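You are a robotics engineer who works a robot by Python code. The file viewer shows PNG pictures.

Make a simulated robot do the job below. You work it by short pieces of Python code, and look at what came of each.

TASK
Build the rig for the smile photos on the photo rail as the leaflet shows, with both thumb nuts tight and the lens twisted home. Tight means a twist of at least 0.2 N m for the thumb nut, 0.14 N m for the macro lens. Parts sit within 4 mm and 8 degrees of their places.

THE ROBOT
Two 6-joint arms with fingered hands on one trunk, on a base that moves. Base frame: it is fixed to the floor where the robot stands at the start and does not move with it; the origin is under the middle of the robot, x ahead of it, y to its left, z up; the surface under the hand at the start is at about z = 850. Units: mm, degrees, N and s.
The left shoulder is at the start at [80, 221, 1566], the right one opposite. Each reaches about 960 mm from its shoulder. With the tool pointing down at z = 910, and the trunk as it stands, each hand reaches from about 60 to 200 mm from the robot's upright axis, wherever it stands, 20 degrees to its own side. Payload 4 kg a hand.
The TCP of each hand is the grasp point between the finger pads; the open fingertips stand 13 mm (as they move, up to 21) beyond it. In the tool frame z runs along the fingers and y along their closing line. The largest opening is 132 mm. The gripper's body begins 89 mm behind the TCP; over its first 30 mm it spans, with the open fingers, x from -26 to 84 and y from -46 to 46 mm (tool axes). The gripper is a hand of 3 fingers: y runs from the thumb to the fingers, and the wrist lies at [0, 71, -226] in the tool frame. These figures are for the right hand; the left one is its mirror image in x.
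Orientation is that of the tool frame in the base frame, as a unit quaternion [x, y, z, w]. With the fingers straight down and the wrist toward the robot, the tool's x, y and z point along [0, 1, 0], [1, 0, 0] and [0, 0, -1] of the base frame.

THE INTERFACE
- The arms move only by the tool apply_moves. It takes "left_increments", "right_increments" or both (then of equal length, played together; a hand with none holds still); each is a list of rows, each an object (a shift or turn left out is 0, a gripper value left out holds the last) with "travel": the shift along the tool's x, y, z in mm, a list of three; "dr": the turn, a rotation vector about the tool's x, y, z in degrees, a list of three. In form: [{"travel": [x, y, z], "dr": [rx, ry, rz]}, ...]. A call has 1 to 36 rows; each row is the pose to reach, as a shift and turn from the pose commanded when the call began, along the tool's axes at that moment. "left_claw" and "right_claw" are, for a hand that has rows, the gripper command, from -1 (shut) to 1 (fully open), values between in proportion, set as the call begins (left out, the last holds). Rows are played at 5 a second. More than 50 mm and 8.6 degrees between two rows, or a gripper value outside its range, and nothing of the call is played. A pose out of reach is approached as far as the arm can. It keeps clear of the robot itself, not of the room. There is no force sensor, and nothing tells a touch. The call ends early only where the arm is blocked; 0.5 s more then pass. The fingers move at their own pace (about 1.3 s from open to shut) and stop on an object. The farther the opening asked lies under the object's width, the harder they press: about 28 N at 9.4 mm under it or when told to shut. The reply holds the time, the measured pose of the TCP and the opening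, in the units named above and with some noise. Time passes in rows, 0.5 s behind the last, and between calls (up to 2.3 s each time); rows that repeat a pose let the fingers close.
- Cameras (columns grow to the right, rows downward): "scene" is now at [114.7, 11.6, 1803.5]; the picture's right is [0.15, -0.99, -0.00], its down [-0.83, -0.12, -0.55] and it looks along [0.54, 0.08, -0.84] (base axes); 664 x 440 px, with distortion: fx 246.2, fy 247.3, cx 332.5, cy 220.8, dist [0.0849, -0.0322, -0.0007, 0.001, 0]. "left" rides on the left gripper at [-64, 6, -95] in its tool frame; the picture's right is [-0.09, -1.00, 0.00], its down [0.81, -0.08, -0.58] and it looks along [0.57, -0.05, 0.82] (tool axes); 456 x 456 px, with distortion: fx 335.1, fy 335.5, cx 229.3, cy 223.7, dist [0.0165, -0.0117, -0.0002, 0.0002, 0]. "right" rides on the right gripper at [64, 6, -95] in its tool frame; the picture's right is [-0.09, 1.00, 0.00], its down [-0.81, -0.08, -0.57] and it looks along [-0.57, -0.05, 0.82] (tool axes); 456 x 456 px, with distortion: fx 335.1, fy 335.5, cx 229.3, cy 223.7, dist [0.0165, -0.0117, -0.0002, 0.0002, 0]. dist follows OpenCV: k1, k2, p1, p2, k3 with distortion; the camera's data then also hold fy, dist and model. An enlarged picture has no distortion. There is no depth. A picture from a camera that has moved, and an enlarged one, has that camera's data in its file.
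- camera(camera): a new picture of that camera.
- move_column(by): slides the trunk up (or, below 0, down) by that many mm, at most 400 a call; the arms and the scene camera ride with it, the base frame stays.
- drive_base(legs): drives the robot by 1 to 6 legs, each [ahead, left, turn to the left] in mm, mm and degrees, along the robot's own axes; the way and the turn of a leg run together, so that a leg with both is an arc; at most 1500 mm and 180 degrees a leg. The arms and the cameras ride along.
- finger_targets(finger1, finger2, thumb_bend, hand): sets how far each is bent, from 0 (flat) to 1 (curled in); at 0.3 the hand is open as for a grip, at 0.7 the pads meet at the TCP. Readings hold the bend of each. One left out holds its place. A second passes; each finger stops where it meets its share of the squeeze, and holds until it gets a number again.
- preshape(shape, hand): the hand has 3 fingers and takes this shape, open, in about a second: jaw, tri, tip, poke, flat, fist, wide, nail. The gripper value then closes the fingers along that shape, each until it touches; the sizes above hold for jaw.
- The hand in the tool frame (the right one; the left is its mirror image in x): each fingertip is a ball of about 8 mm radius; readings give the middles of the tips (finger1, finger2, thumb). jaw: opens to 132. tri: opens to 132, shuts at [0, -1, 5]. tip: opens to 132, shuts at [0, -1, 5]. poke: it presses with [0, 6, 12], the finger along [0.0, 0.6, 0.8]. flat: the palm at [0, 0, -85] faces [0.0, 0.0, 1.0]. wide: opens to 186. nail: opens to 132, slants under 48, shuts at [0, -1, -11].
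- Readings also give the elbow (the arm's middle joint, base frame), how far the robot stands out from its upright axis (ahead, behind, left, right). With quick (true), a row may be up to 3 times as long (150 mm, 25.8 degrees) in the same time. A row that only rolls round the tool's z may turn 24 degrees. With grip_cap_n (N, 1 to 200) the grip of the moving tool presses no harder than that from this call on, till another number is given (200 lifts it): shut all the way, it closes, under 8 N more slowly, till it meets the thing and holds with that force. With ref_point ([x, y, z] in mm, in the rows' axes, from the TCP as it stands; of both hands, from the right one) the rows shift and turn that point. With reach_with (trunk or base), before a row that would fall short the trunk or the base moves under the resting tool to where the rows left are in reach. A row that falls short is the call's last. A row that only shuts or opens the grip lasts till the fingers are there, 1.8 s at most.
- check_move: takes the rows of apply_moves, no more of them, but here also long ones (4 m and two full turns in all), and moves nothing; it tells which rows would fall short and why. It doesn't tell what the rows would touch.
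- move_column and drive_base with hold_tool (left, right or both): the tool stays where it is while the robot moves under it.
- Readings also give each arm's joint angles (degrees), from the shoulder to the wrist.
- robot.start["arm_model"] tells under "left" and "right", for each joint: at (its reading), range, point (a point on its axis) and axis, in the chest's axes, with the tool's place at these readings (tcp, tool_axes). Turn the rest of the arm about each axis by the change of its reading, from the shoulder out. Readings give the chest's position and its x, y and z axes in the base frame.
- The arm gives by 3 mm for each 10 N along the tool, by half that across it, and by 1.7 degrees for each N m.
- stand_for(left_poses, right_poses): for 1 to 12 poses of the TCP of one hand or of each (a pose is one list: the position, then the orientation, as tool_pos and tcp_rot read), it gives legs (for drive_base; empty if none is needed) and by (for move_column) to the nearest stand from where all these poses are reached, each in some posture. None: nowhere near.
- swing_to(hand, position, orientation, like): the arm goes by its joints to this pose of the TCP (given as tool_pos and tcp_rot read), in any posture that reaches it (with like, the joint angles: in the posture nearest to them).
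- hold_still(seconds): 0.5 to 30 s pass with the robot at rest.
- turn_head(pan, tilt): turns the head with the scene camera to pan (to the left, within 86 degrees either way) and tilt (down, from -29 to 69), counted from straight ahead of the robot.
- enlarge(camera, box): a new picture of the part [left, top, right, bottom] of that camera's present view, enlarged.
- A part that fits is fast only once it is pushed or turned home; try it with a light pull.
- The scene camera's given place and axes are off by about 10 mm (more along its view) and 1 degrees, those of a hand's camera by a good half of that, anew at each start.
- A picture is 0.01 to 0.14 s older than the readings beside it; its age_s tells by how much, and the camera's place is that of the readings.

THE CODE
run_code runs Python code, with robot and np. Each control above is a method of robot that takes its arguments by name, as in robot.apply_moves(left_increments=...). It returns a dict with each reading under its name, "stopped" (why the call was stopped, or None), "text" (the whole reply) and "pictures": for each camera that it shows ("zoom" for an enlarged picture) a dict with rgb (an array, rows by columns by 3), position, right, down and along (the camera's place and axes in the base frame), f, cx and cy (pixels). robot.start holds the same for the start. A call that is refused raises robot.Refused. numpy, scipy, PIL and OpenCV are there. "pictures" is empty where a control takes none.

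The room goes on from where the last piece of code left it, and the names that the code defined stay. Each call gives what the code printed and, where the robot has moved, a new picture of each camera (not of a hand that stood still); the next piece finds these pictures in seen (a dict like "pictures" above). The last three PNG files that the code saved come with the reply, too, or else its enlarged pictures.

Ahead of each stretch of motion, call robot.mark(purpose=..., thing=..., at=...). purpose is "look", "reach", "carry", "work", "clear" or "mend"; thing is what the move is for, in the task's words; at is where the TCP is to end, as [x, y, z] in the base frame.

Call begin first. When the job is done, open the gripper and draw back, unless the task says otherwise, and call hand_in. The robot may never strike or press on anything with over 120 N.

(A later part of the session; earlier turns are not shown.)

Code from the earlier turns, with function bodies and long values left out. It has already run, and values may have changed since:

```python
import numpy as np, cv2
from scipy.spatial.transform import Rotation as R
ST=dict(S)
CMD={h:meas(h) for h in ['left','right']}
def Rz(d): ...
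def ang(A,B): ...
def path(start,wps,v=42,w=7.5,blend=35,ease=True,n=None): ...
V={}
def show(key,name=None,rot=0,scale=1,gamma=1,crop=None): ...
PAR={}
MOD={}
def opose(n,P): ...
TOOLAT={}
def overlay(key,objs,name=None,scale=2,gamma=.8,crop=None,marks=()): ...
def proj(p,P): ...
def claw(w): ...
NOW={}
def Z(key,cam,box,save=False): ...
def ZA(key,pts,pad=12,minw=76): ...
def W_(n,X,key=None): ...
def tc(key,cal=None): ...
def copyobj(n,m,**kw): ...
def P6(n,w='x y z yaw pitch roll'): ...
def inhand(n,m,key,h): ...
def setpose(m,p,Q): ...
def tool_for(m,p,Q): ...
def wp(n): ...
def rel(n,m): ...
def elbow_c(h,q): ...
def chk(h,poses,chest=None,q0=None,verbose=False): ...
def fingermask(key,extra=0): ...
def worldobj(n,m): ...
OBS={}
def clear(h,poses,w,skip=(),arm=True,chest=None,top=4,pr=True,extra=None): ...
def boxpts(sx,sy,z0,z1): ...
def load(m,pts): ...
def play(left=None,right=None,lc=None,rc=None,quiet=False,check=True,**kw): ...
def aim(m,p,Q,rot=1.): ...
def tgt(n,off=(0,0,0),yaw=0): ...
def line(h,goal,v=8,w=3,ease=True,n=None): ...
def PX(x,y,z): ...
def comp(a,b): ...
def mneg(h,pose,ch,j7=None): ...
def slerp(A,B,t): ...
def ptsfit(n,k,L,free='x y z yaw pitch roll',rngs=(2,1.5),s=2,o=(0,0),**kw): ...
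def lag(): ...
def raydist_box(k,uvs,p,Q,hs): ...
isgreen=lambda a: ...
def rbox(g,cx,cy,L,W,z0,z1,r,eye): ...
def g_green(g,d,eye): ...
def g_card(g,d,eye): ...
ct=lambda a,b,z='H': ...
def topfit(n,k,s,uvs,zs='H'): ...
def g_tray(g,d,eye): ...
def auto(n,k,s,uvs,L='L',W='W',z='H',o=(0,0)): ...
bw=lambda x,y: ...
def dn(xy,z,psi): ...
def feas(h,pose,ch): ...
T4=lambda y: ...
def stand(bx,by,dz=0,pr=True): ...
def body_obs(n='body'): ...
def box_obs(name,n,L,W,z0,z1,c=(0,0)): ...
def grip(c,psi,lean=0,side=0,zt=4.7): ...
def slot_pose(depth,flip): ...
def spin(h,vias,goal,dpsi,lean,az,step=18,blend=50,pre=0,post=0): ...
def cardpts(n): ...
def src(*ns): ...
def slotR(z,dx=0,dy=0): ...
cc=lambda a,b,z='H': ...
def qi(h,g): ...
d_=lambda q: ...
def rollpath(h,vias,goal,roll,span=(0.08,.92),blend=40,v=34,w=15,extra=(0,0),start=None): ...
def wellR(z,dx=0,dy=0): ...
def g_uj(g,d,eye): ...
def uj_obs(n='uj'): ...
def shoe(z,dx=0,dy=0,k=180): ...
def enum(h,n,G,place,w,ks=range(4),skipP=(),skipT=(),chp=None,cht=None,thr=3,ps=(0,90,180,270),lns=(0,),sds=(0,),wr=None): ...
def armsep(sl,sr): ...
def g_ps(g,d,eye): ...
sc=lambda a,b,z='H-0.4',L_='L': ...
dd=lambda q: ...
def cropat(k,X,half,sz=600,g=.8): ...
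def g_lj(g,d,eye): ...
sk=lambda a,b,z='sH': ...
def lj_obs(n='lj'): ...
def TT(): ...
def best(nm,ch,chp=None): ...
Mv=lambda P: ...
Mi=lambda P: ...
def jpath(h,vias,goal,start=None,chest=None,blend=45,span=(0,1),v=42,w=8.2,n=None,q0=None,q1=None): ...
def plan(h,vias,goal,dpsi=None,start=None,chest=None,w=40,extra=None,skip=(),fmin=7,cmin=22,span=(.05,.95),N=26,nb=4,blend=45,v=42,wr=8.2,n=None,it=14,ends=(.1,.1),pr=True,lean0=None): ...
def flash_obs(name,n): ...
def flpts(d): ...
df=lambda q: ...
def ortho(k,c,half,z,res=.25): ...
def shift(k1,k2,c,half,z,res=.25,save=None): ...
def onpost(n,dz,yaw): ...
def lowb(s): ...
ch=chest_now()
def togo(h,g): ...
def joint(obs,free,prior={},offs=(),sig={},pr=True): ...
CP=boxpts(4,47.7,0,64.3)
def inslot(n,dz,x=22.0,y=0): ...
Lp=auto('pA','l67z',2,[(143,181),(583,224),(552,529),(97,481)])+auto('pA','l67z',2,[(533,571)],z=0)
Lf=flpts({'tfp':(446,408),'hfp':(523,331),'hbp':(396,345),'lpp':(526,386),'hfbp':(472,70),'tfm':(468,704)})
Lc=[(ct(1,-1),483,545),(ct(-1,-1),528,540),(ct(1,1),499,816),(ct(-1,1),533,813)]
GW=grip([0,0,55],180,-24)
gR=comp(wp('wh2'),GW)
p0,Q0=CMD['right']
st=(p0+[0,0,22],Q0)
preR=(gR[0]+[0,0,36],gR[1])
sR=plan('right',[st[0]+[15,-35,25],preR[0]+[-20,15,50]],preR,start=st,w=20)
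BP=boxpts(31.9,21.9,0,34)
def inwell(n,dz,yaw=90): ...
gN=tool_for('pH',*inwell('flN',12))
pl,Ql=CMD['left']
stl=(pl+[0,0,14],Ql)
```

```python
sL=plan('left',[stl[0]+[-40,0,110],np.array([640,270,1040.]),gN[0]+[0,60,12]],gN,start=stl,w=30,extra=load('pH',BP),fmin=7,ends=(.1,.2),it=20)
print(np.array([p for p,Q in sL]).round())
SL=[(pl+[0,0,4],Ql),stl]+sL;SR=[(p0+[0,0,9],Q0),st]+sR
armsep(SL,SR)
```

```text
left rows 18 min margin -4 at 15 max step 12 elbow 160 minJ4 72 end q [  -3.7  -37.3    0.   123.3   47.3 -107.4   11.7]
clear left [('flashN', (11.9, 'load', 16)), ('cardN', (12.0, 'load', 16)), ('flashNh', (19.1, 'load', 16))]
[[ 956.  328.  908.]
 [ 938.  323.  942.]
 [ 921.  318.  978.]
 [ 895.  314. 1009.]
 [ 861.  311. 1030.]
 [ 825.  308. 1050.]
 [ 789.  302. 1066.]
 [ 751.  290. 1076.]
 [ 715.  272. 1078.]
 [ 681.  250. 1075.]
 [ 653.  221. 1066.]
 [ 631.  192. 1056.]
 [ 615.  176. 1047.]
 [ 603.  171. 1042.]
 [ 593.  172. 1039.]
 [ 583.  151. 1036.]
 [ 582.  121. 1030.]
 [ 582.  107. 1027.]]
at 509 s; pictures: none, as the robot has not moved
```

```python
for d in ([0,0,0],[0,20,0],[0,50,0],[40,0,0],[40,30,10],[80,30,20],[120,60,40],[0,-30,0]):
    gg=(gN[0]+d,gN[1]);q=mneg('left',gg,ch);E=elbow_c('left',q);print(d,qi('left',gg),np.hypot(max(E[0]+40,0),E[1]).round())
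sL=plan('left',[stl[0]+[-40,-15,120],gN[0]+[70,15,30]],gN,start=stl,w=30,extra=load('pH',BP),fmin=7,ends=(.1,.15),it=20)
print(np.array([p for p,Q in sL]).round())
```

```text
[0, 0, 0] ([-3.0, -37.0, 0.0, 123.0, 47.0, -108.0, 11.0], 6.9) 230.0
[0, 20, 0] ([6.0, -38.0, 0.0, 123.0, 44.0, -114.0, 5.0], 1.2) 202.0
[0, 50, 0] ([18.0, -37.0, 0.0, 123.0, 39.0, -122.0, -5.0], -7.0) 162.0
[40, 0, 0] ([-1.0, -31.0, 0.0, 120.0, 47.0, -112.0, 12.0], 3.5) 224.0
[40, 30, 10] ([8.0, -31.0, 0.0, 122.0, 45.0, -119.0, 6.0], -4.4) 197.0
[80, 30, 20] ([8.0, -25.0, 0.0, 120.0, 47.0, -122.0, 10.0], -6.9) 204.0
[120, 60, 40] ([14.0, -18.0, 0.0, 119.0, 48.0, -130.0, 10.0], -14.9) 205.0
[0, -30, 0] ([-14.0, -36.0, 0.0, 123.0, 50.0, -100.0, 19.0], 15.1) 268.0
left rows 15 min margin 2 at 12 max step 9 elbow 214 minJ4 72 end q [  -3.7  -37.3    0.   123.3   47.3 -107.4   11.7]
clear left [('cardN', (11.7, 'load', 12)), ('flashN', (11.9, 'load', 13)), ('flashNh', (19.1, 'load', 13))]
[[ 956.  326.  908.]
 [ 936.  307.  932.]
 [ 918.  285.  960.]
 [ 899.  263.  986.]
 [ 875.  238. 1005.]
 [ 851.  214. 1025.]
 [ 826.  193. 1046.]
 [ 796.  172. 1062.]
 [ 764.  151. 1069.]
 [ 729.  132. 1069.]
 [ 694.  116. 1063.]
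 [ 656.  109. 1054.]
 [ 622.  116. 1044.]
 [ 595.  110. 1033.]
 [ 582.  107. 1027.]]
at 509 s; pictures: none, as the robot has not moved
```

```python
def ease_lean(h,seq,fmin=6.5,keep=1):
    out=list(seq);rv=np.zeros((len(seq),3))
    for i,(p,Q) in enumerate(seq[:len(seq)-keep]):
        for it in range(12):
            M=R.from_rotvec(rv[i]).as_matrix();f=feas(h,(p,M@Q),ch)
            if f>=fmin: break
            gr=np.array([feas(h,(p,R.from_rotvec(rv[i]+e*.01).as_matrix()@Q),ch)-f for e in np.eye(3)[:2]]+[0])/.01
            rv[i]+=gr/(gr@gr+1e-9)*min(fmin+.2-f,3)
    sm=rv.copy()
    for i in range(len(seq)-keep):
        for j in (i-1,i-2):
            if j>=0 and np.linalg.norm(sm[j])<np.linalg.norm(rv[i])*(1-(i-j)/3): sm[j]=rv[i]*(1-(i-j)/3)
    print(np.degrees(np.linalg.norm(sm,axis=1)).round(1))
    return [(p,R.from_rotvec(r).as_matrix()@Q) for (p,Q),r in zip(seq,sm)]
sL2=path(stl,[(stl[0]+[-35,-15,95],slerp(stl[1],gN[1],.15)),(gN[0]+[190,55,50],slerp(stl[1],gN[1],.6)),(gN[0]+[45,2,14],slerp(stl[1],gN[1],.97)),gN],v=40,w=7,blend=60)
sL2=ease_lean('left',sL2);chk('left',sL2);clear('left',sL2,30,extra=load('pH',BP))
SL=[(pl+[0,0,4],Ql),stl]+sL2;SR=[(p0+[0,0,9],Q0),st]+sR
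n=max(len(SL),len(SR));print(len(SL),len(SR),armsep(SL+[SL[-1]]*(n-len(SL)),SR+[SR[-1]]*(n-len(SR))))
print([round(ang(a[1],b[1]),1) for a,b in zip(SL,SL[1:])])
```

```text
[0.  0.  0.  0.  0.  0.  0.  0.  0.6 1.2 2.4 3.6 2.9 2.8 1.  0. ]
left rows 16 min margin 7 at 11 max step 9 elbow 204 minJ4 71 end q [  -3.7  -37.3    0.   123.3   47.3 -107.4   11.7]
clear left [('cardN', (6.7, 'load', 13)), ('flashN', (11.9, 'load', 15)), ('gW', (13.7, 'f1', 10)), ('yelW', (17.9, 'load', 8))]
18 20 [128, 125, 141, 176, 210, 233, 204, 192, 199, 214, 239, 275, 291, 283, 265, 263, 275, 289, 302, 311]
[np.float64(0.0), np.float64(1.9), np.float64(3.8), np.float64(3.8), np.float64(4.7), np.float64(5.0), np.float64(5.0), np.float64(5.0), np.float64(5.0), np.float64(5.1), np.float64(5.5), np.float64(6.2), np.float64(6.2), np.float64(6.2), np.float64(5.4), np.float64(2.2), np.float64(1.1)]
at 509 s; pictures: none, as the robot has not moved
```

```python
sL2=path(stl,[(stl[0]+[-30,-12,105],slerp(stl[1],gN[1],.15)),(gN[0]+[195,55,68],slerp(stl[1],gN[1],.6)),(gN[0]+[30,7,26],slerp(stl[1],gN[1],.97)),gN],v=40,w=7,blend=55)
sL2=ease_lean('left',sL2);okk=chk('left',sL2);c=clear('left',sL2,30,extra=load('pH',BP))
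SL=[(pl+[0,0,4],Ql),stl]+sL2
if okk and c>10:
    robot.mark(purpose='carry',thing='purple battery',at=[float(v) for v in gN[0]])
    play(left=SL,right=SR)
    worldobj('pH','pA');copyobj('flN','fA');MOD['cN']['parent']='fA'
    Z('l68z','left',[100,80,340,320]);overlay('l68z',['pA','fA','cN'],'a.png',gamma=.6);show('l68z','c.png',scale=2,gamma=.6)
    ZA('r68w',np.array([W_('wh2',[a,b,c]) for a in(-3,3) for b in (-25,25) for c in (15,67)]))
    overlay('r68w',['wh2'],'b.png',gamma=1.2)
```

```text
[0.  0.  0.  0.  0.  0.  0.  0.5 1.3 2.6 3.9 5.6 5.  3.8 1.6 0. ]
left rows 16 min margin 7 at 10 max step 10 elbow 204 minJ4 72 end q [  -3.7  -37.3    0.   123.3   47.3 -107.4   11.7]
clear left [('flashN', (11.9, 'load', 15)), ('cardN', (12.0, 'load', 15)), ('flashNh', (19.1, 'load', 15)), ('gW', (26.0, 'f1', 10))]
left pos [ 582.5  107.6 1026. ] err [ 0.1  0.3 -1.3] rot err [0.18, -0.24, 0.17] w 30.1 t 514.4
right pos [ 987.3 -319.4  953. ] err [-0.5  0.2  2.1] rot err [-0.25, -0.07, -0.09] w 19.6 t 514.4
at 514 s; pictures: scene, right, left, a.png, c.png, b.png
```

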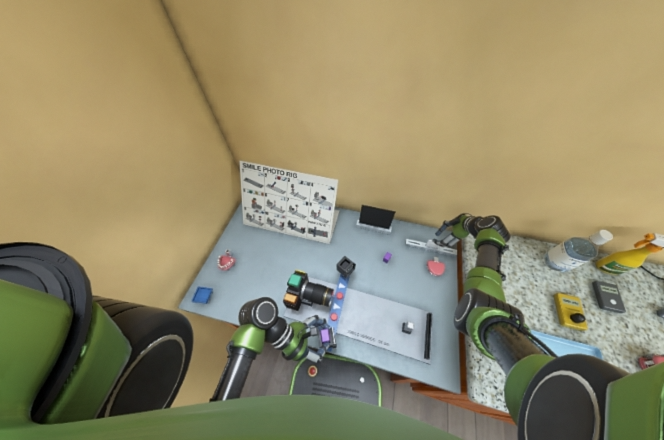

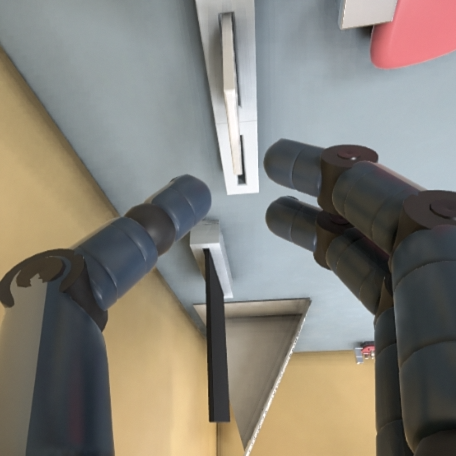

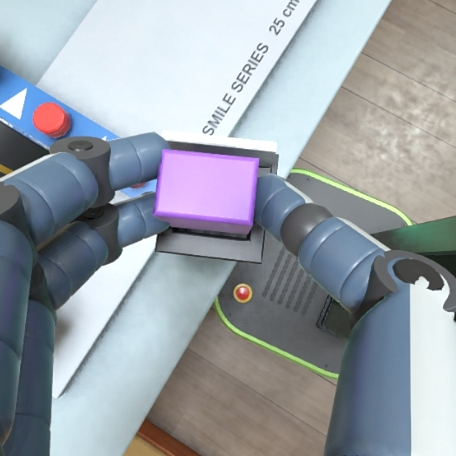

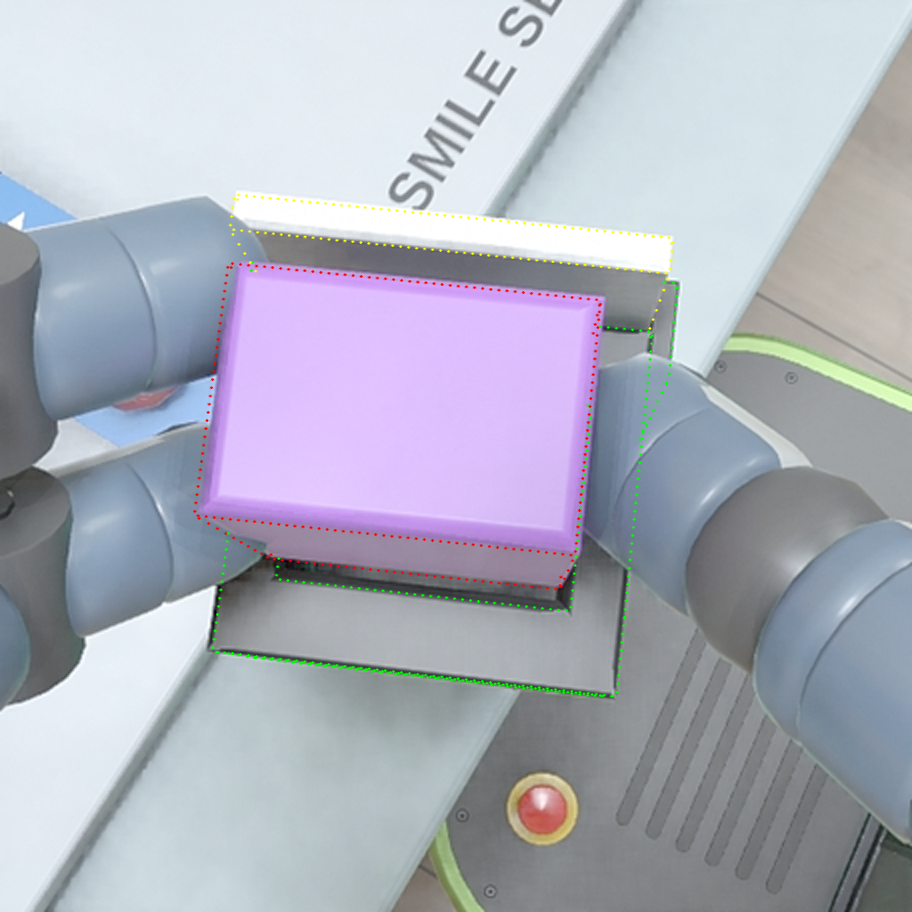

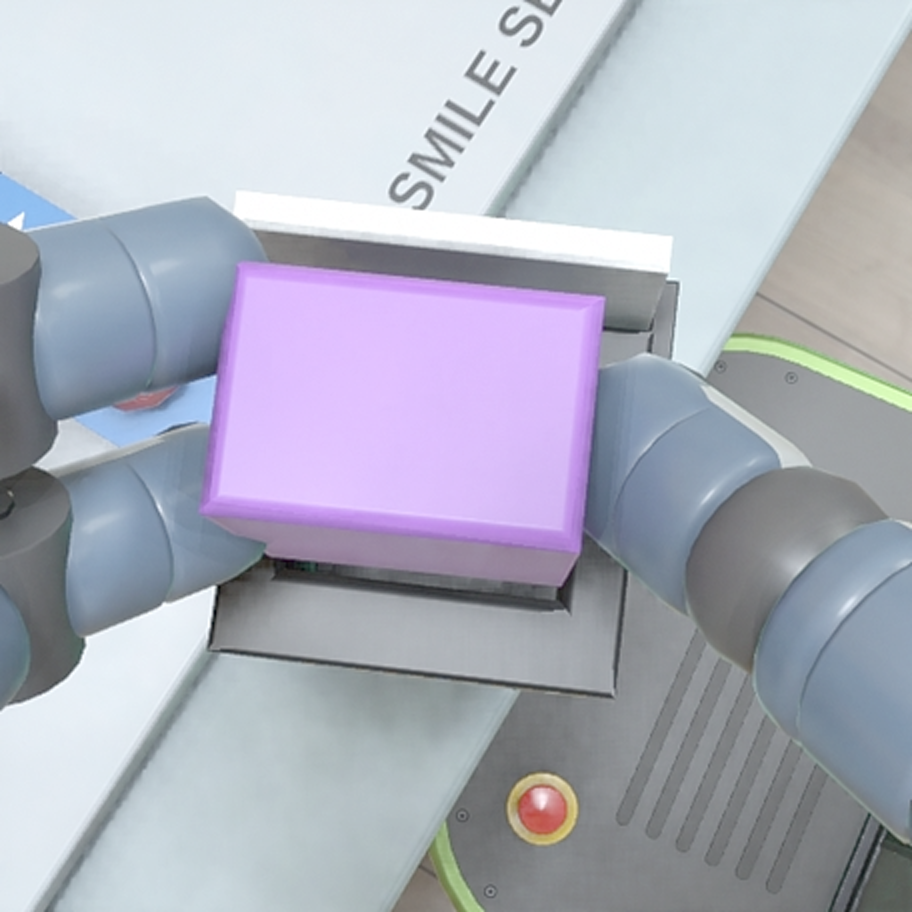

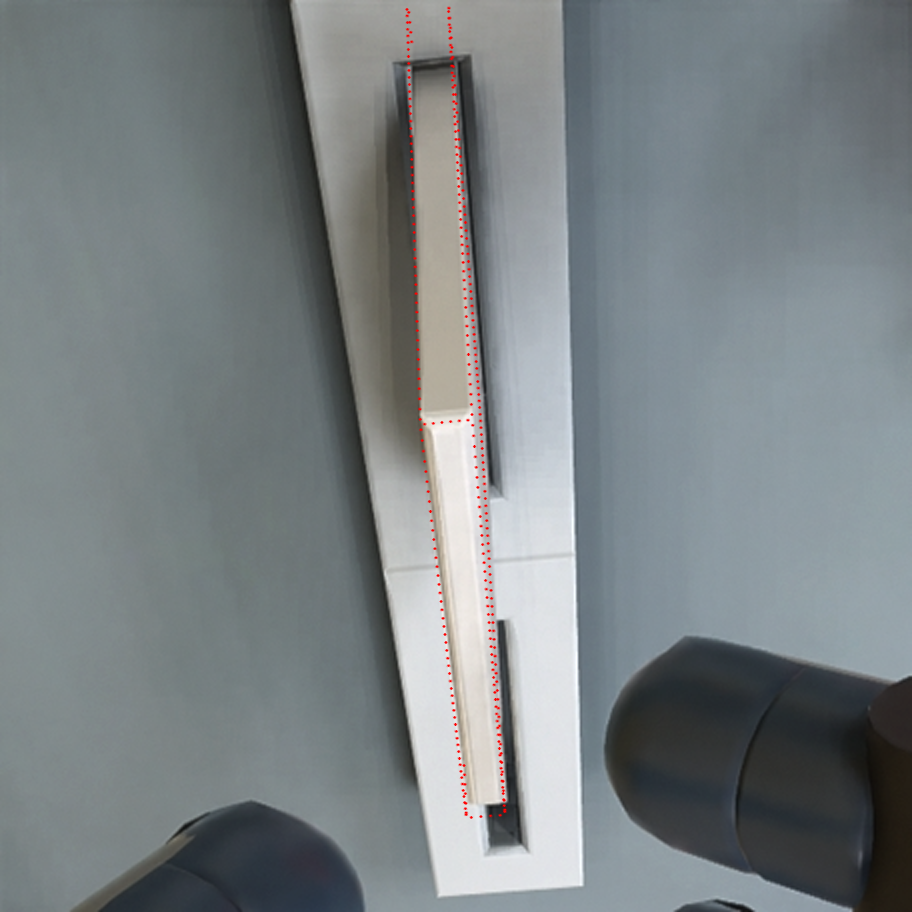

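```python
Lp=auto('pA','l68z',2,[(237,262),(605,296),(580,552),(200,513)])+auto('pA','l68z',2,[(562,587)],z=0)
fingermask('l68z');ptsfit('pA','l68z',Lp,prior={'pA.z':.5},rngs=(2,1.5))
Lf=flpts({'tbp':(208,651),'tbm':(614,696),'hfm':(679,282)})+[(PX('wx0','wy','H'),273,578),(PX('wx0','-wy','H'),570,612)]
Lc=[(ct(-1,1),672,237),(ct(1,1),669,272),(ct(-1,-1),237,191)]
joint([('fA','l68z',2,Lf),('cN','l68z',2,Lc)],P6('fA','x y z yaw')+['cN.x','cN.y'],prior={'fA.z':1.5,'cN.x':.3,'cN.y':.3})
print(rel('pA','fA'))
overlay('l68z',['pA','fA','cN'],'a.png',gamma=.6)
L=auto('wh2','r68w',2,[(420,412),(471,410),(467,804),(506,803)],'T','W','H')
ptsfit('wh2','r68w',L,'x y z yaw',rngs=None,prior={'wh2.yaw':1.5,'wh2.z':1.})
```

```text
pA.x=583.65(0.16)  pA.y=105.45(0.06)  pA.z=1002.08(0.16)  pA.yaw=13.60(0.13)  pA.pitch=-0.44(0.31)  pA.roll=0.25(0.09)
pA/l68z n74 m0.09
fA.x=584.40(0.09)  fA.y=102.64(0.09)  fA.z=922.35(0.34)  fA.yaw=-76.99(0.14)  cN.x=22.43(0.15)  cN.y=0.08(0.14) offs [] 
res [1.4 0.5 0.9 0.4 1.1 1.  0.6 1.7]
(array([-2.9, -0.1, 79.7]), array([90.6, -0.4,  0.2]))
wh2.x=988.09(0.19)  wh2.y=-317.71(0.57)  wh2.z=854.31(0.63)  wh2.yaw=-10.95(0.32)
at 514 s; pictures: a.png
```

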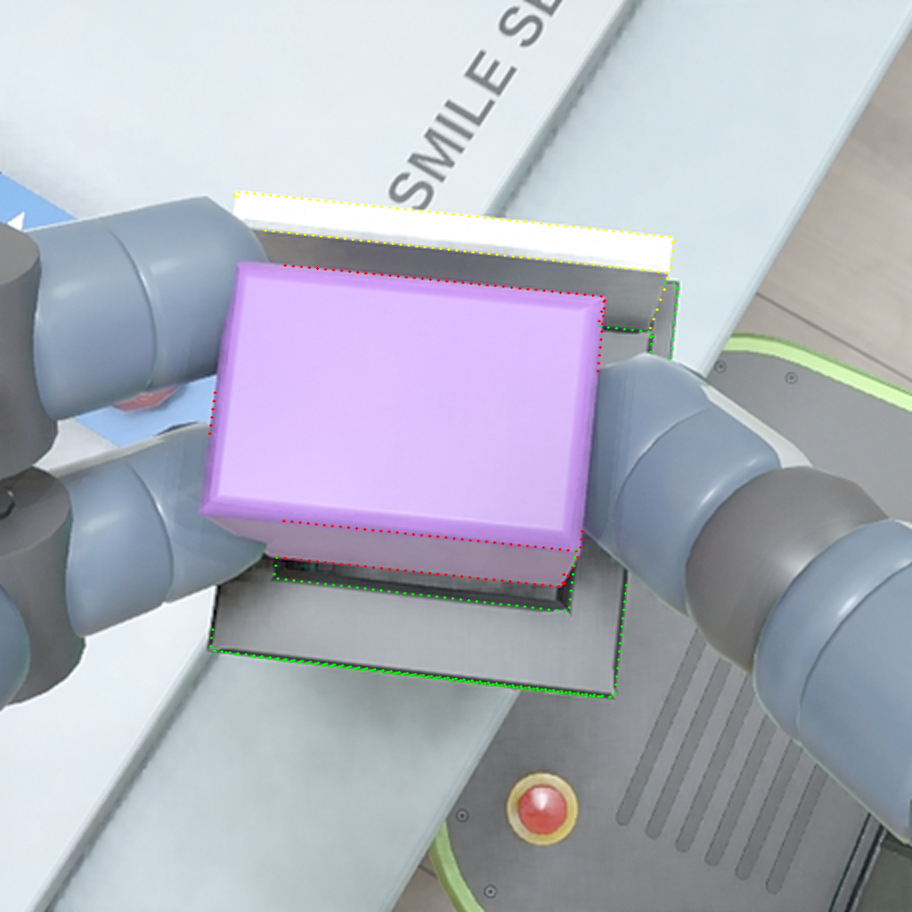

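```python
inhand('pA','pH','l68z','left');p,Q=wp('pH');tp,T=NOW['left'];print([Q.T@(tp+T@np.array(f)-p) for f in ST['left_fingertips']])
g1=aim('pH',*inwell('fA',1.5));g2=aim('pH',*inwell('fA',-6))
gR=togo('right',comp(wp('wh2'),grip([0,0,56],180,-24)))
robot.mark(purpose='carry',thing='purple battery',at=[float(v) for v in g2[0]])
sL=path(CMD['left'],[g1,g2],v=4.5,blend=2);print(len(sL))
play(left=sL,right=line('right',gR,n=len(sL)))
worldobj('pH','pA');print(rel('pA','fA'))
Z('l69z','left',[100,80,340,320]);overlay('l69z',['pA','fA','cN'],'a.png',gamma=.6)
Z('r69z','right',[130,60,330,260]);overlay('r69z',['wh2'],'b.png')
```

```text
[array([21. , -9.6, 29.1]), array([21.3,  9.3, 13.9]), array([-22.5,  -0.4,  19.8])]
6
left pos [ 583.2  106.  1011.4] err [ 0.6 -1.5  0.4] rot err [0.02, -0.51, 0.07] w 29.2 t 516.1
right pos [ 987.1 -318.9  913.8] err [-1.1  0.8  1.4] rot err [-0.35, -0.01, 0.26] w 19.6 t 516.1
(array([-1. ,  0.1, 65.2]), array([89.9, -0.2, -0.2]))
at 516 s; pictures: scene, right, left, a.png, b.png
```

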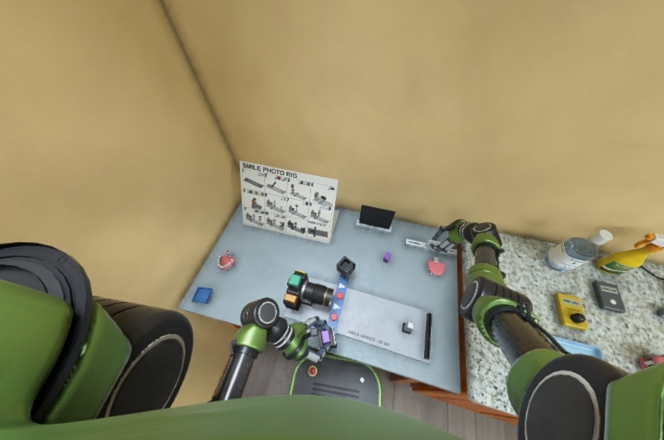

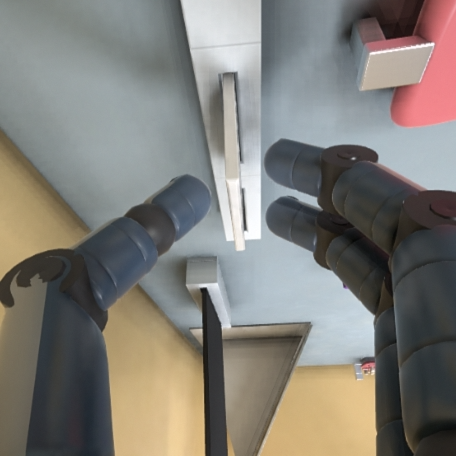

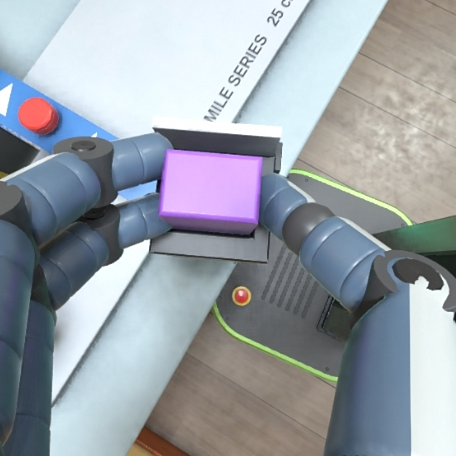

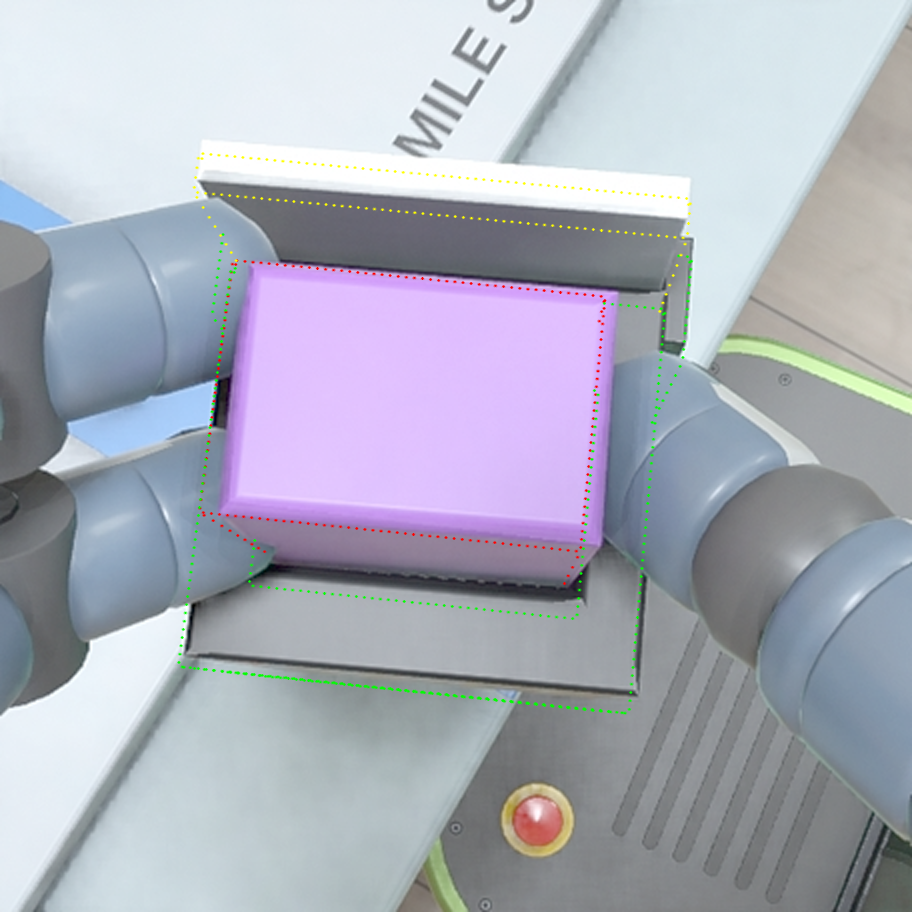

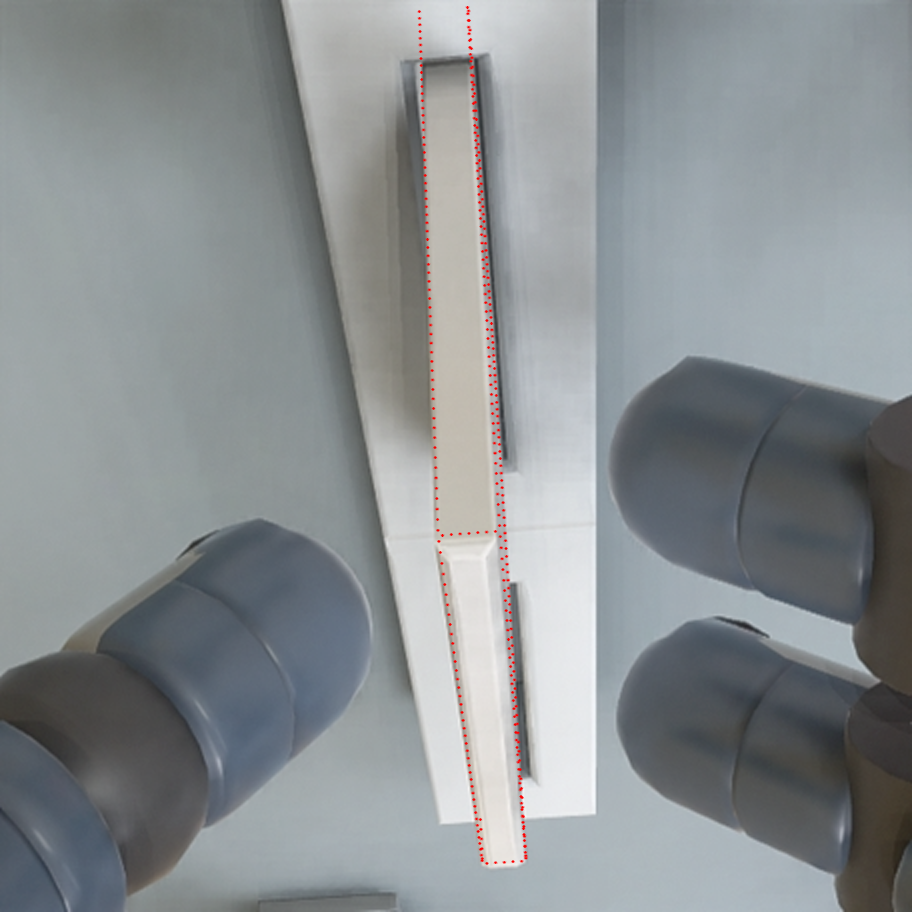

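```python
print(ST['left_fingertips'])
Lp=auto('pA','l69z',2,[(251,261),(618,292),(601,545),(219,513)])
Lf=flpts({'tbp':(184,656),'tbm':(638,695),'hfm':(694,238)})+[(PX('wx0','-wy','H'),584,602)]
Lc=[(ct(-1,1),690,178),(ct(1,1),689,219),(ct(-1,-1),203,140),(ct(1,-1),199,180)]
joint([('fA','l69z',2,Lf),('cN','l69z',2,Lc),('pA','l69z',2,Lp)],P6('fA','x y z yaw pitch roll')+P6('pA','x y z yaw pitch roll'),prior={'fA.z':1.5,'fA.pitch':1.5,'fA.roll':1.5,'pA.pitch':1.5,'pA.roll':1.})
print(rel('pA','fA'))
overlay('l69z',['pA','fA','cN'],'a.png',gamma=.6)
ZA('s69',np.array([W_('fA',[a,b,c]) for a in(-25,30) for b in (-30,30) for c in (40,100)]),pad=3,minw=30)
show('s69','b.png',scale=1.5,gamma=.7)
```

```text
[[-12.1, 19.7, 4.5], [12.2, 19.7, 3.3], [-0.3, -22.9, 2.1]]
fA.x=583.95(0.53)  fA.y=101.34(0.50)  fA.z=922.32(0.22)  fA.yaw=-76.24(0.15)  fA.pitch=0.36(0.40)  fA.roll=-0.25(0.40)  pA.x=583.04(0.59)  pA.y=103.11(0.50)  pA.z=986.81(0.40)  pA.yaw=13.89(0.26)  pA.pitch=-0.41(1.03)  pA.roll=0.20(0.81) offs [] 
res [2.2 0.5 1.8 0.2 1.4 0.8 1.  1.6 1.2 1.  0.7 0.9]
(array([-2.4, -0.7, 64.5]), array([90.1, -0.7, -0.2]))
at 516 s; pictures: a.png, b.png
```

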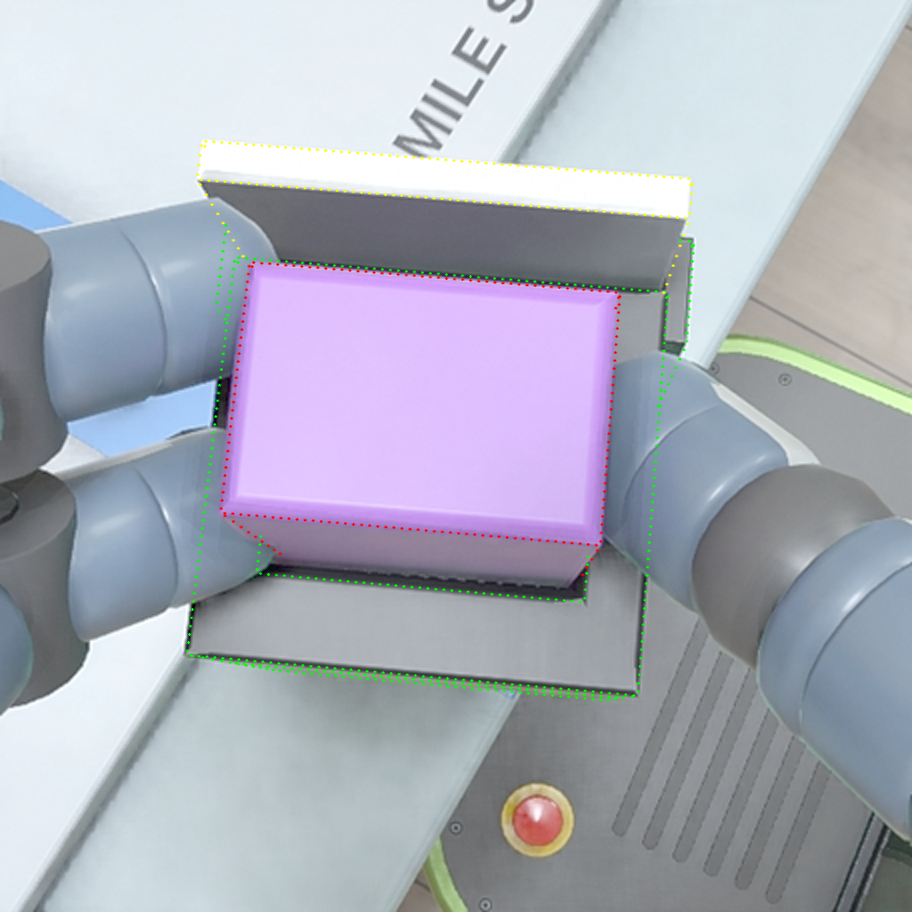

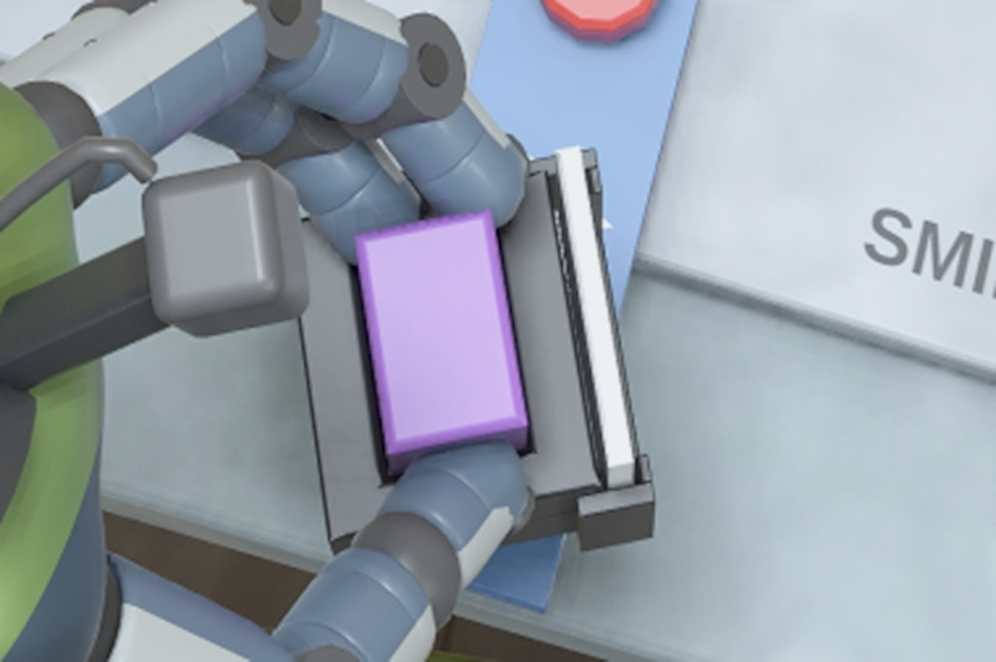

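```python
pl,Ql=CMD['left'];pr_=(CMD['right'][0]+wp('wh2')[1]@[.6,0,0],CMD['right'][1])
robot.mark(purpose='clear',thing='purple battery',at=[float(v) for v in pl+[0,0,2]])
play(left=[(pl,Ql),(pl+[0,0,.5],Ql),(pl+[0,0,2],Ql)],right=[pr_]*3,lc=claw(44),rc=-1)
copyobj('pA','bN',parent='fA');setpose('bN',[-2.9,0,47.9],Rz(90))
Z('l70z','left',[100,80,340,320]);overlay('l70z',['bN','fA','cN'],'a.png',gamma=.6)
Z('r70z','right',[130,60,330,260]);overlay('r70z',['wh2'],'b.png');print(ST['right_fingertips'])
```

```text
left pos [ 581.9  105.6 1010.9] err [-0.7 -1.9 -2.1] rot err [0.03, -0.05, 0.13] w 44.9 t 518.1
right pos [ 989.  -320.5  914.7] err [ 0.1 -0.6  2.2] rot err [-0.21, -0.01, 0.34] w 0.5 t 518.1
[[12.1, 6.8, 4.8], [-13.2, 6.7, 5.4], [0.2, -7.0, 2.6]]
at 518 s; pictures: scene, right, left, a.png, b.png
```

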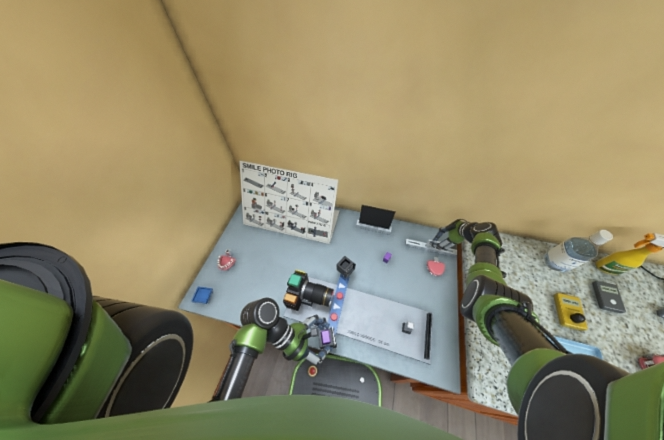

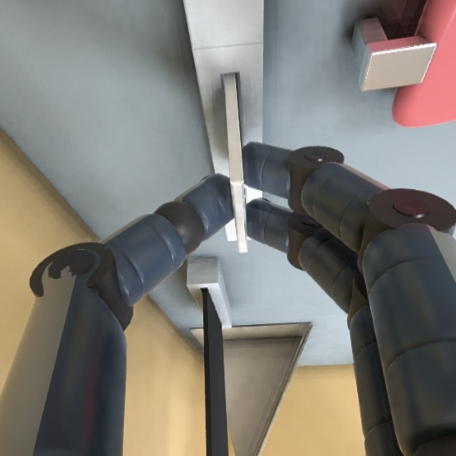

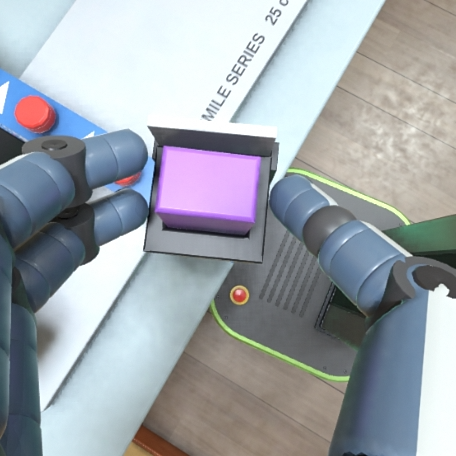

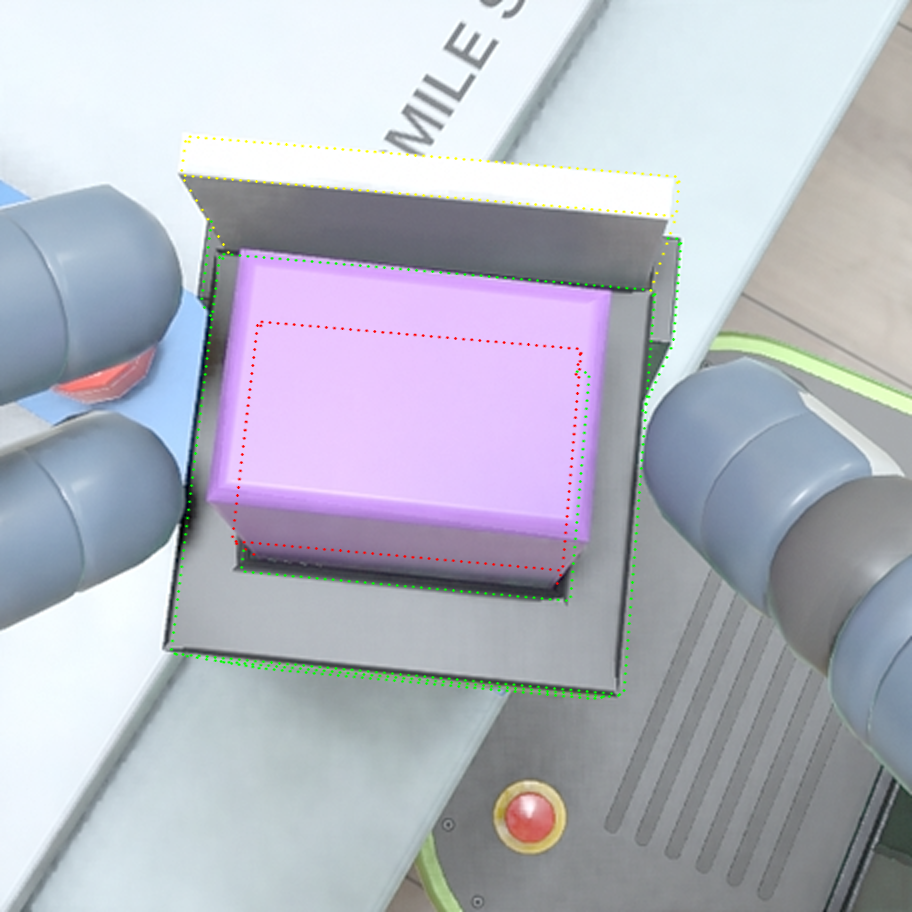

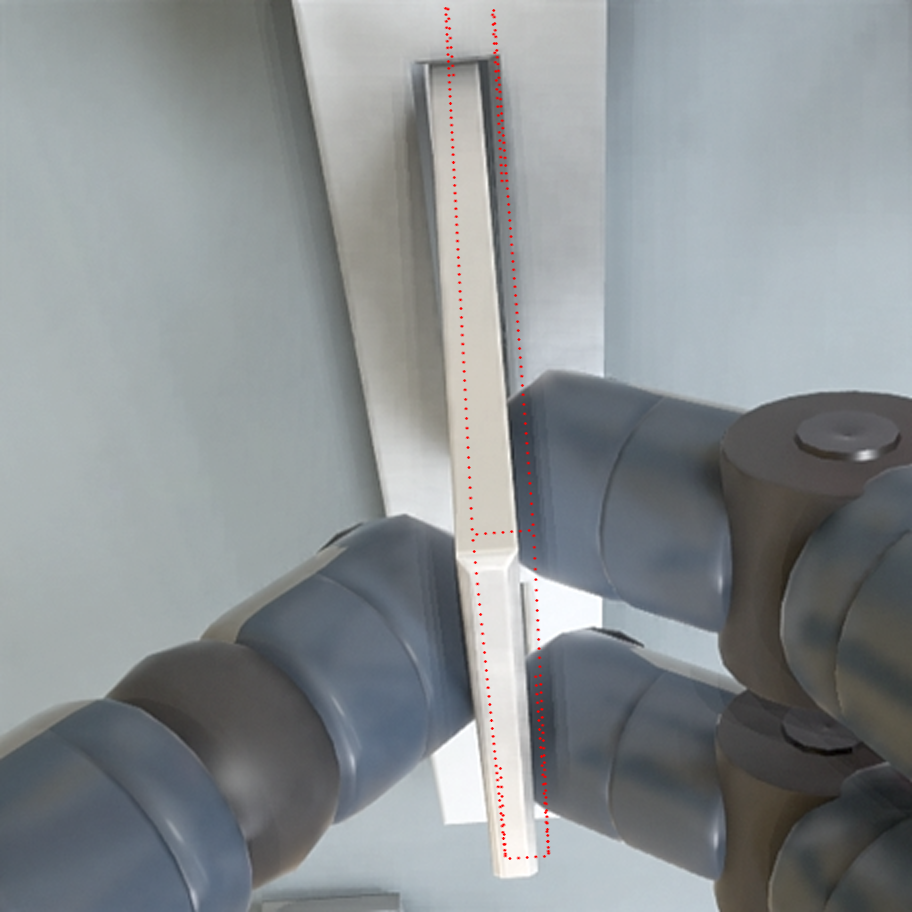

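```python
Lp=auto('pA','l70z',2,[(240,249),(610,293),(589,540),(206,501)])
Lf=flpts({'tbp':(163,648),'tbm':(619,696),'hfm':(680,238),'tfp':(216,249),'tfm':(653,291)})+[(PX('wx0','-wy','H'),568,604),(PX('wx0','wy','H'),233,570)]
Lc=[(ct(-1,1),676,177),(ct(1,1),673,218),(ct(-1,-1),183,133),(ct(1,-1),179,174)]
joint([('fA','l70z',2,Lf),('cN','l70z',2,Lc),('pA','l70z',2,Lp)],P6('fA','x y z yaw pitch roll')+P6('pA','x y z yaw pitch roll'),prior={'fA.z':1.5,'fA.pitch':1.5,'fA.roll':1.5,'pA.pitch':3,'pA.roll':3.})
print(rel('pA','fA'))
Z('l70y','left',[150,195,270,255]);show('l70y','a.png',scale=2,gamma=.6)
ZA('s70',np.array([W_('fA',[a,b,c]) for a in(-25,30) for b in (-30,30) for c in (40,100)]),pad=3,minw=30)
show('s70','b.png',scale=1.5,gamma=.7)
Z('r70f','right',[300,300,456,456]);show('r70f','c.png',scale=1.5)
print(proj(tc('r67'),wp('fA')[0]),proj(robot.camera(camera='right')['pictures']['right'],wp('fA')[0]))
```

```text
fA.x=584.40(0.42)  fA.y=100.97(0.43)  fA.z=922.76(0.20)  fA.yaw=-76.76(0.13)  fA.pitch=-0.07(0.35)  fA.roll=-0.28(0.33)  pA.x=584.41(0.70)  pA.y=104.00(0.73)  pA.z=986.63(0.42)  pA.yaw=13.32(0.27)  pA.pitch=-3.78(1.24)  pA.roll=2.09(1.20) offs [] 
res [2.2 1.2 0.5 1.4 0.2 2.4 1.5 1.  0.9 0.5 1.9 0.4 0.6 0.6 0.4]
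(array([-2.9,  0.4, 63.9]), array([90.1, -4.1,  2.2]))
[[172.1  62.2]] [[670.8 348.4]]
at 518 s; pictures: a.png, b.png, c.png
```

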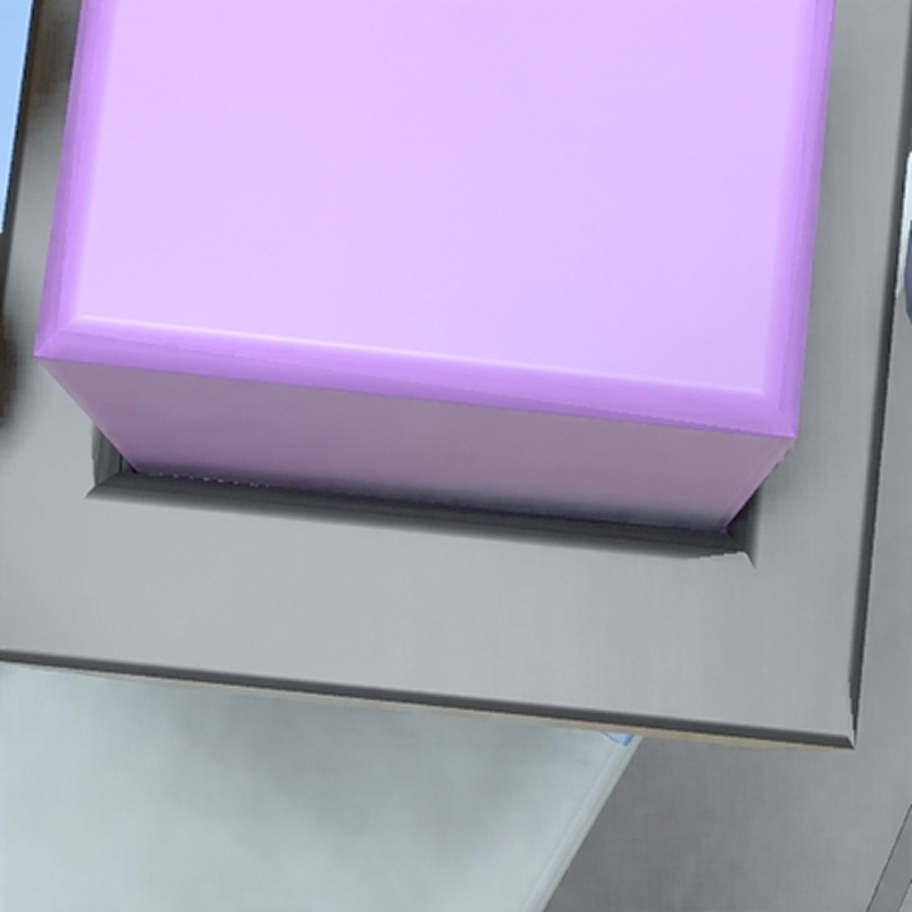

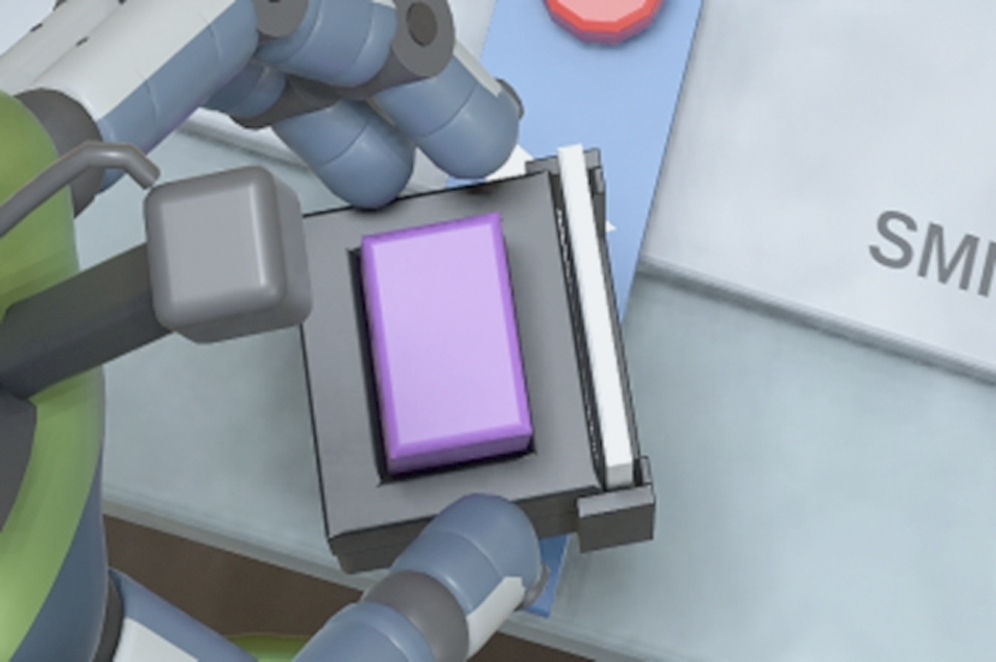

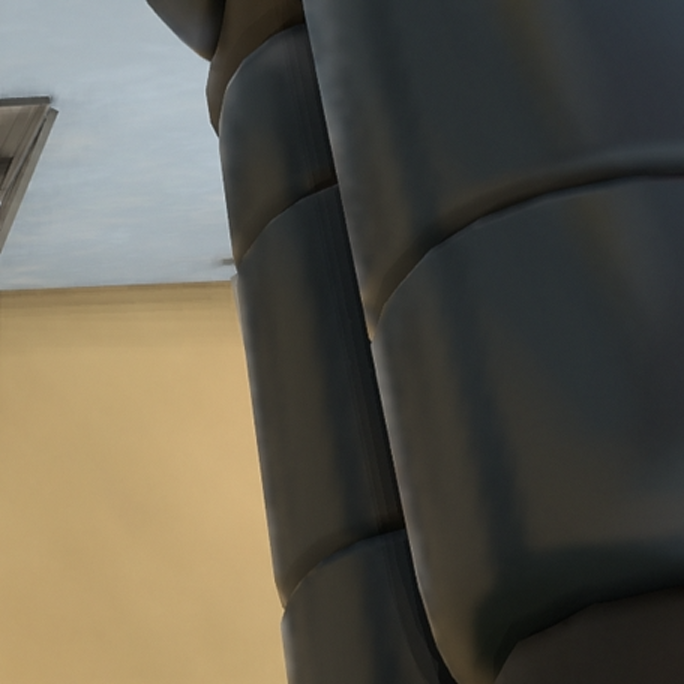

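```python
L=auto('wh2','r70z',2,[(456,551),(518,548),(494,878),(537,876)],'T','W','H')
copyobj('wh2','whA');ptsfit('whA','r70z',L,'x y z yaw',rngs=None,prior={'whA.yaw':1.5,'whA.z':1.5})
old=opose('wH',PAR);inhand('whA','w2','r70z','right');new=opose('w2',PAR)
top=new[0]+new[1]@[0,0,56];setpose('wH',top-old[1]@[0,0,56],old[1]);print(old[0],opose('wH',PAR)[0])
OBS.pop('wh2',None);box_obs('batN','flN',22,32,60,99,(-2.9,0))
gF=tool_for('wH',*inslot('flF',16,23));print(gF[0],qi('right',gF))
p0,Q0=CMD['right'];st=(p0+[0,0,26],Q0)
sR=plan('right',[st[0]+[-12,20,70],gF[0]+[-10,-50,20]],gF,start=st,w=4,extra=load('wH',CP),cmin=22)
# fingertip press
f2=np.array([12.2,10.,5.]);tp,T=NOW['left'];pl,Ql=CMD['left']
def presspose(z,xy=(-4.5,3.5),n='fA'): return pl+(W_(n,[xy[0],xy[1],z+8.2])-(tp+T@f2)),Ql
gp=presspose(100);print(gp[0]-pl,qi('left',gp),qi('left',(pl+[0,0,31],Ql)))
for z in (100,81): clear('left',[presspose(z)],4,skip=('batN',))
print(armsep([gp]*len(sR),sR))
```

```text
whA.x=988.87(0.21)  whA.y=-319.31(0.82)  whA.z=856.80(0.56)  whA.yaw=-11.04(0.27)

[22.4 -5.7 53.5] [22.4 -4.7 53.1]
[ 815.4   33.  1059.3] ([-16.0, 10.0, 0.0, 94.0, 38.0, -88.0, 152.0], 20.1)
right rows 12 min margin 17 at 0 max step 7 elbow 289 minJ4 52 end q [-16.3  10.4   0.   93.9  38.4 -88.4 151.8]
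clear right [('flashF', (10.1, 'load', 10)), ('flashFh', (16.1, 'load', 10)), ('cstand', (39.5, 'load', 0))]
[-3.7 -7.5 31.1] ([-5.0, -38.0, 0.0, 126.0, 49.0, -108.0, 14.0], 6.5) ([-2.0, -37.0, 0.0, 126.0, 48.0, -111.0, 12.0], 4.0)
clear left [('cardN', (25.2, 't0', 0)), ('flashN', (33.5, 'f0', 0)), ('flashNh', (43.3, 'f0', 0)), ('postN', (85.9, 'f0', 0))]
clear left [('cardN', (10.4, 't0', 0)), ('flashN', (14.5, 'f0', 0)), ('flashNh', (26.3, 'f0', 0)), ('postN', (66.9, 'f0', 0))]
[295, 277, 260, 245, 233, 222, 212, 204, 194, 183, 172, 167]
at 518 s; pictures: none, as the robot has not moved
```

```python
robot.mark(purpose='mend',thing='purple battery',at=[float(v) for v in presspose(82)[0]])
play(left=[(pl+d,Ql) for d in ([0,-.5,8],[0,-1.5,21],[-1,-3,31])],right=[(p0+[0,0,d],Q0) for d in (4,14,26)],quiet=True)
gp=presspose(101)
play(left=[(pl+[-2,-5,33],Ql),(gp[0]+[0,0,1],Ql),gp],right=sR,lc=claw(4))
print(ST['left_fingertips'])
Z('l71z','left',[100,80,340,320]);overlay('l71z',['pA','fA','cN'],'a.png',gamma=.6)
ZA('s71',np.array([W_('fA',[a,b,c]) for a in(-25,30) for b in (-30,30) for c in (40,100)]),pad=3,minw=30)
show('s71','b.png',scale=1.5,gamma=.7)
worldobj('wH','whA');copyobj('flF','fB')
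Z('r71z','right',[110,0,370,260]);overlay('r71z',['whA','fB'],'c.png',gamma=.6)
```

```text
left pos [ 577.4   99.9 1044.9] err [-1.5 -0.1 -0.2] rot err [0.02, -0.09, 0.24] w 4.9 t 522.9
right pos [ 815.4   34.2 1060.4] err [-0.   1.2  1.1] rot err [-0.19, -0.04, 0.07] w 0.6 t 522.9
[[-11.9, 9.5, 5.0], [12.2, 9.6, 5.9], [-0.2, -11.1, 4.1]]
at 523 s; pictures: scene, right, left, a.png, b.png, c.png
```

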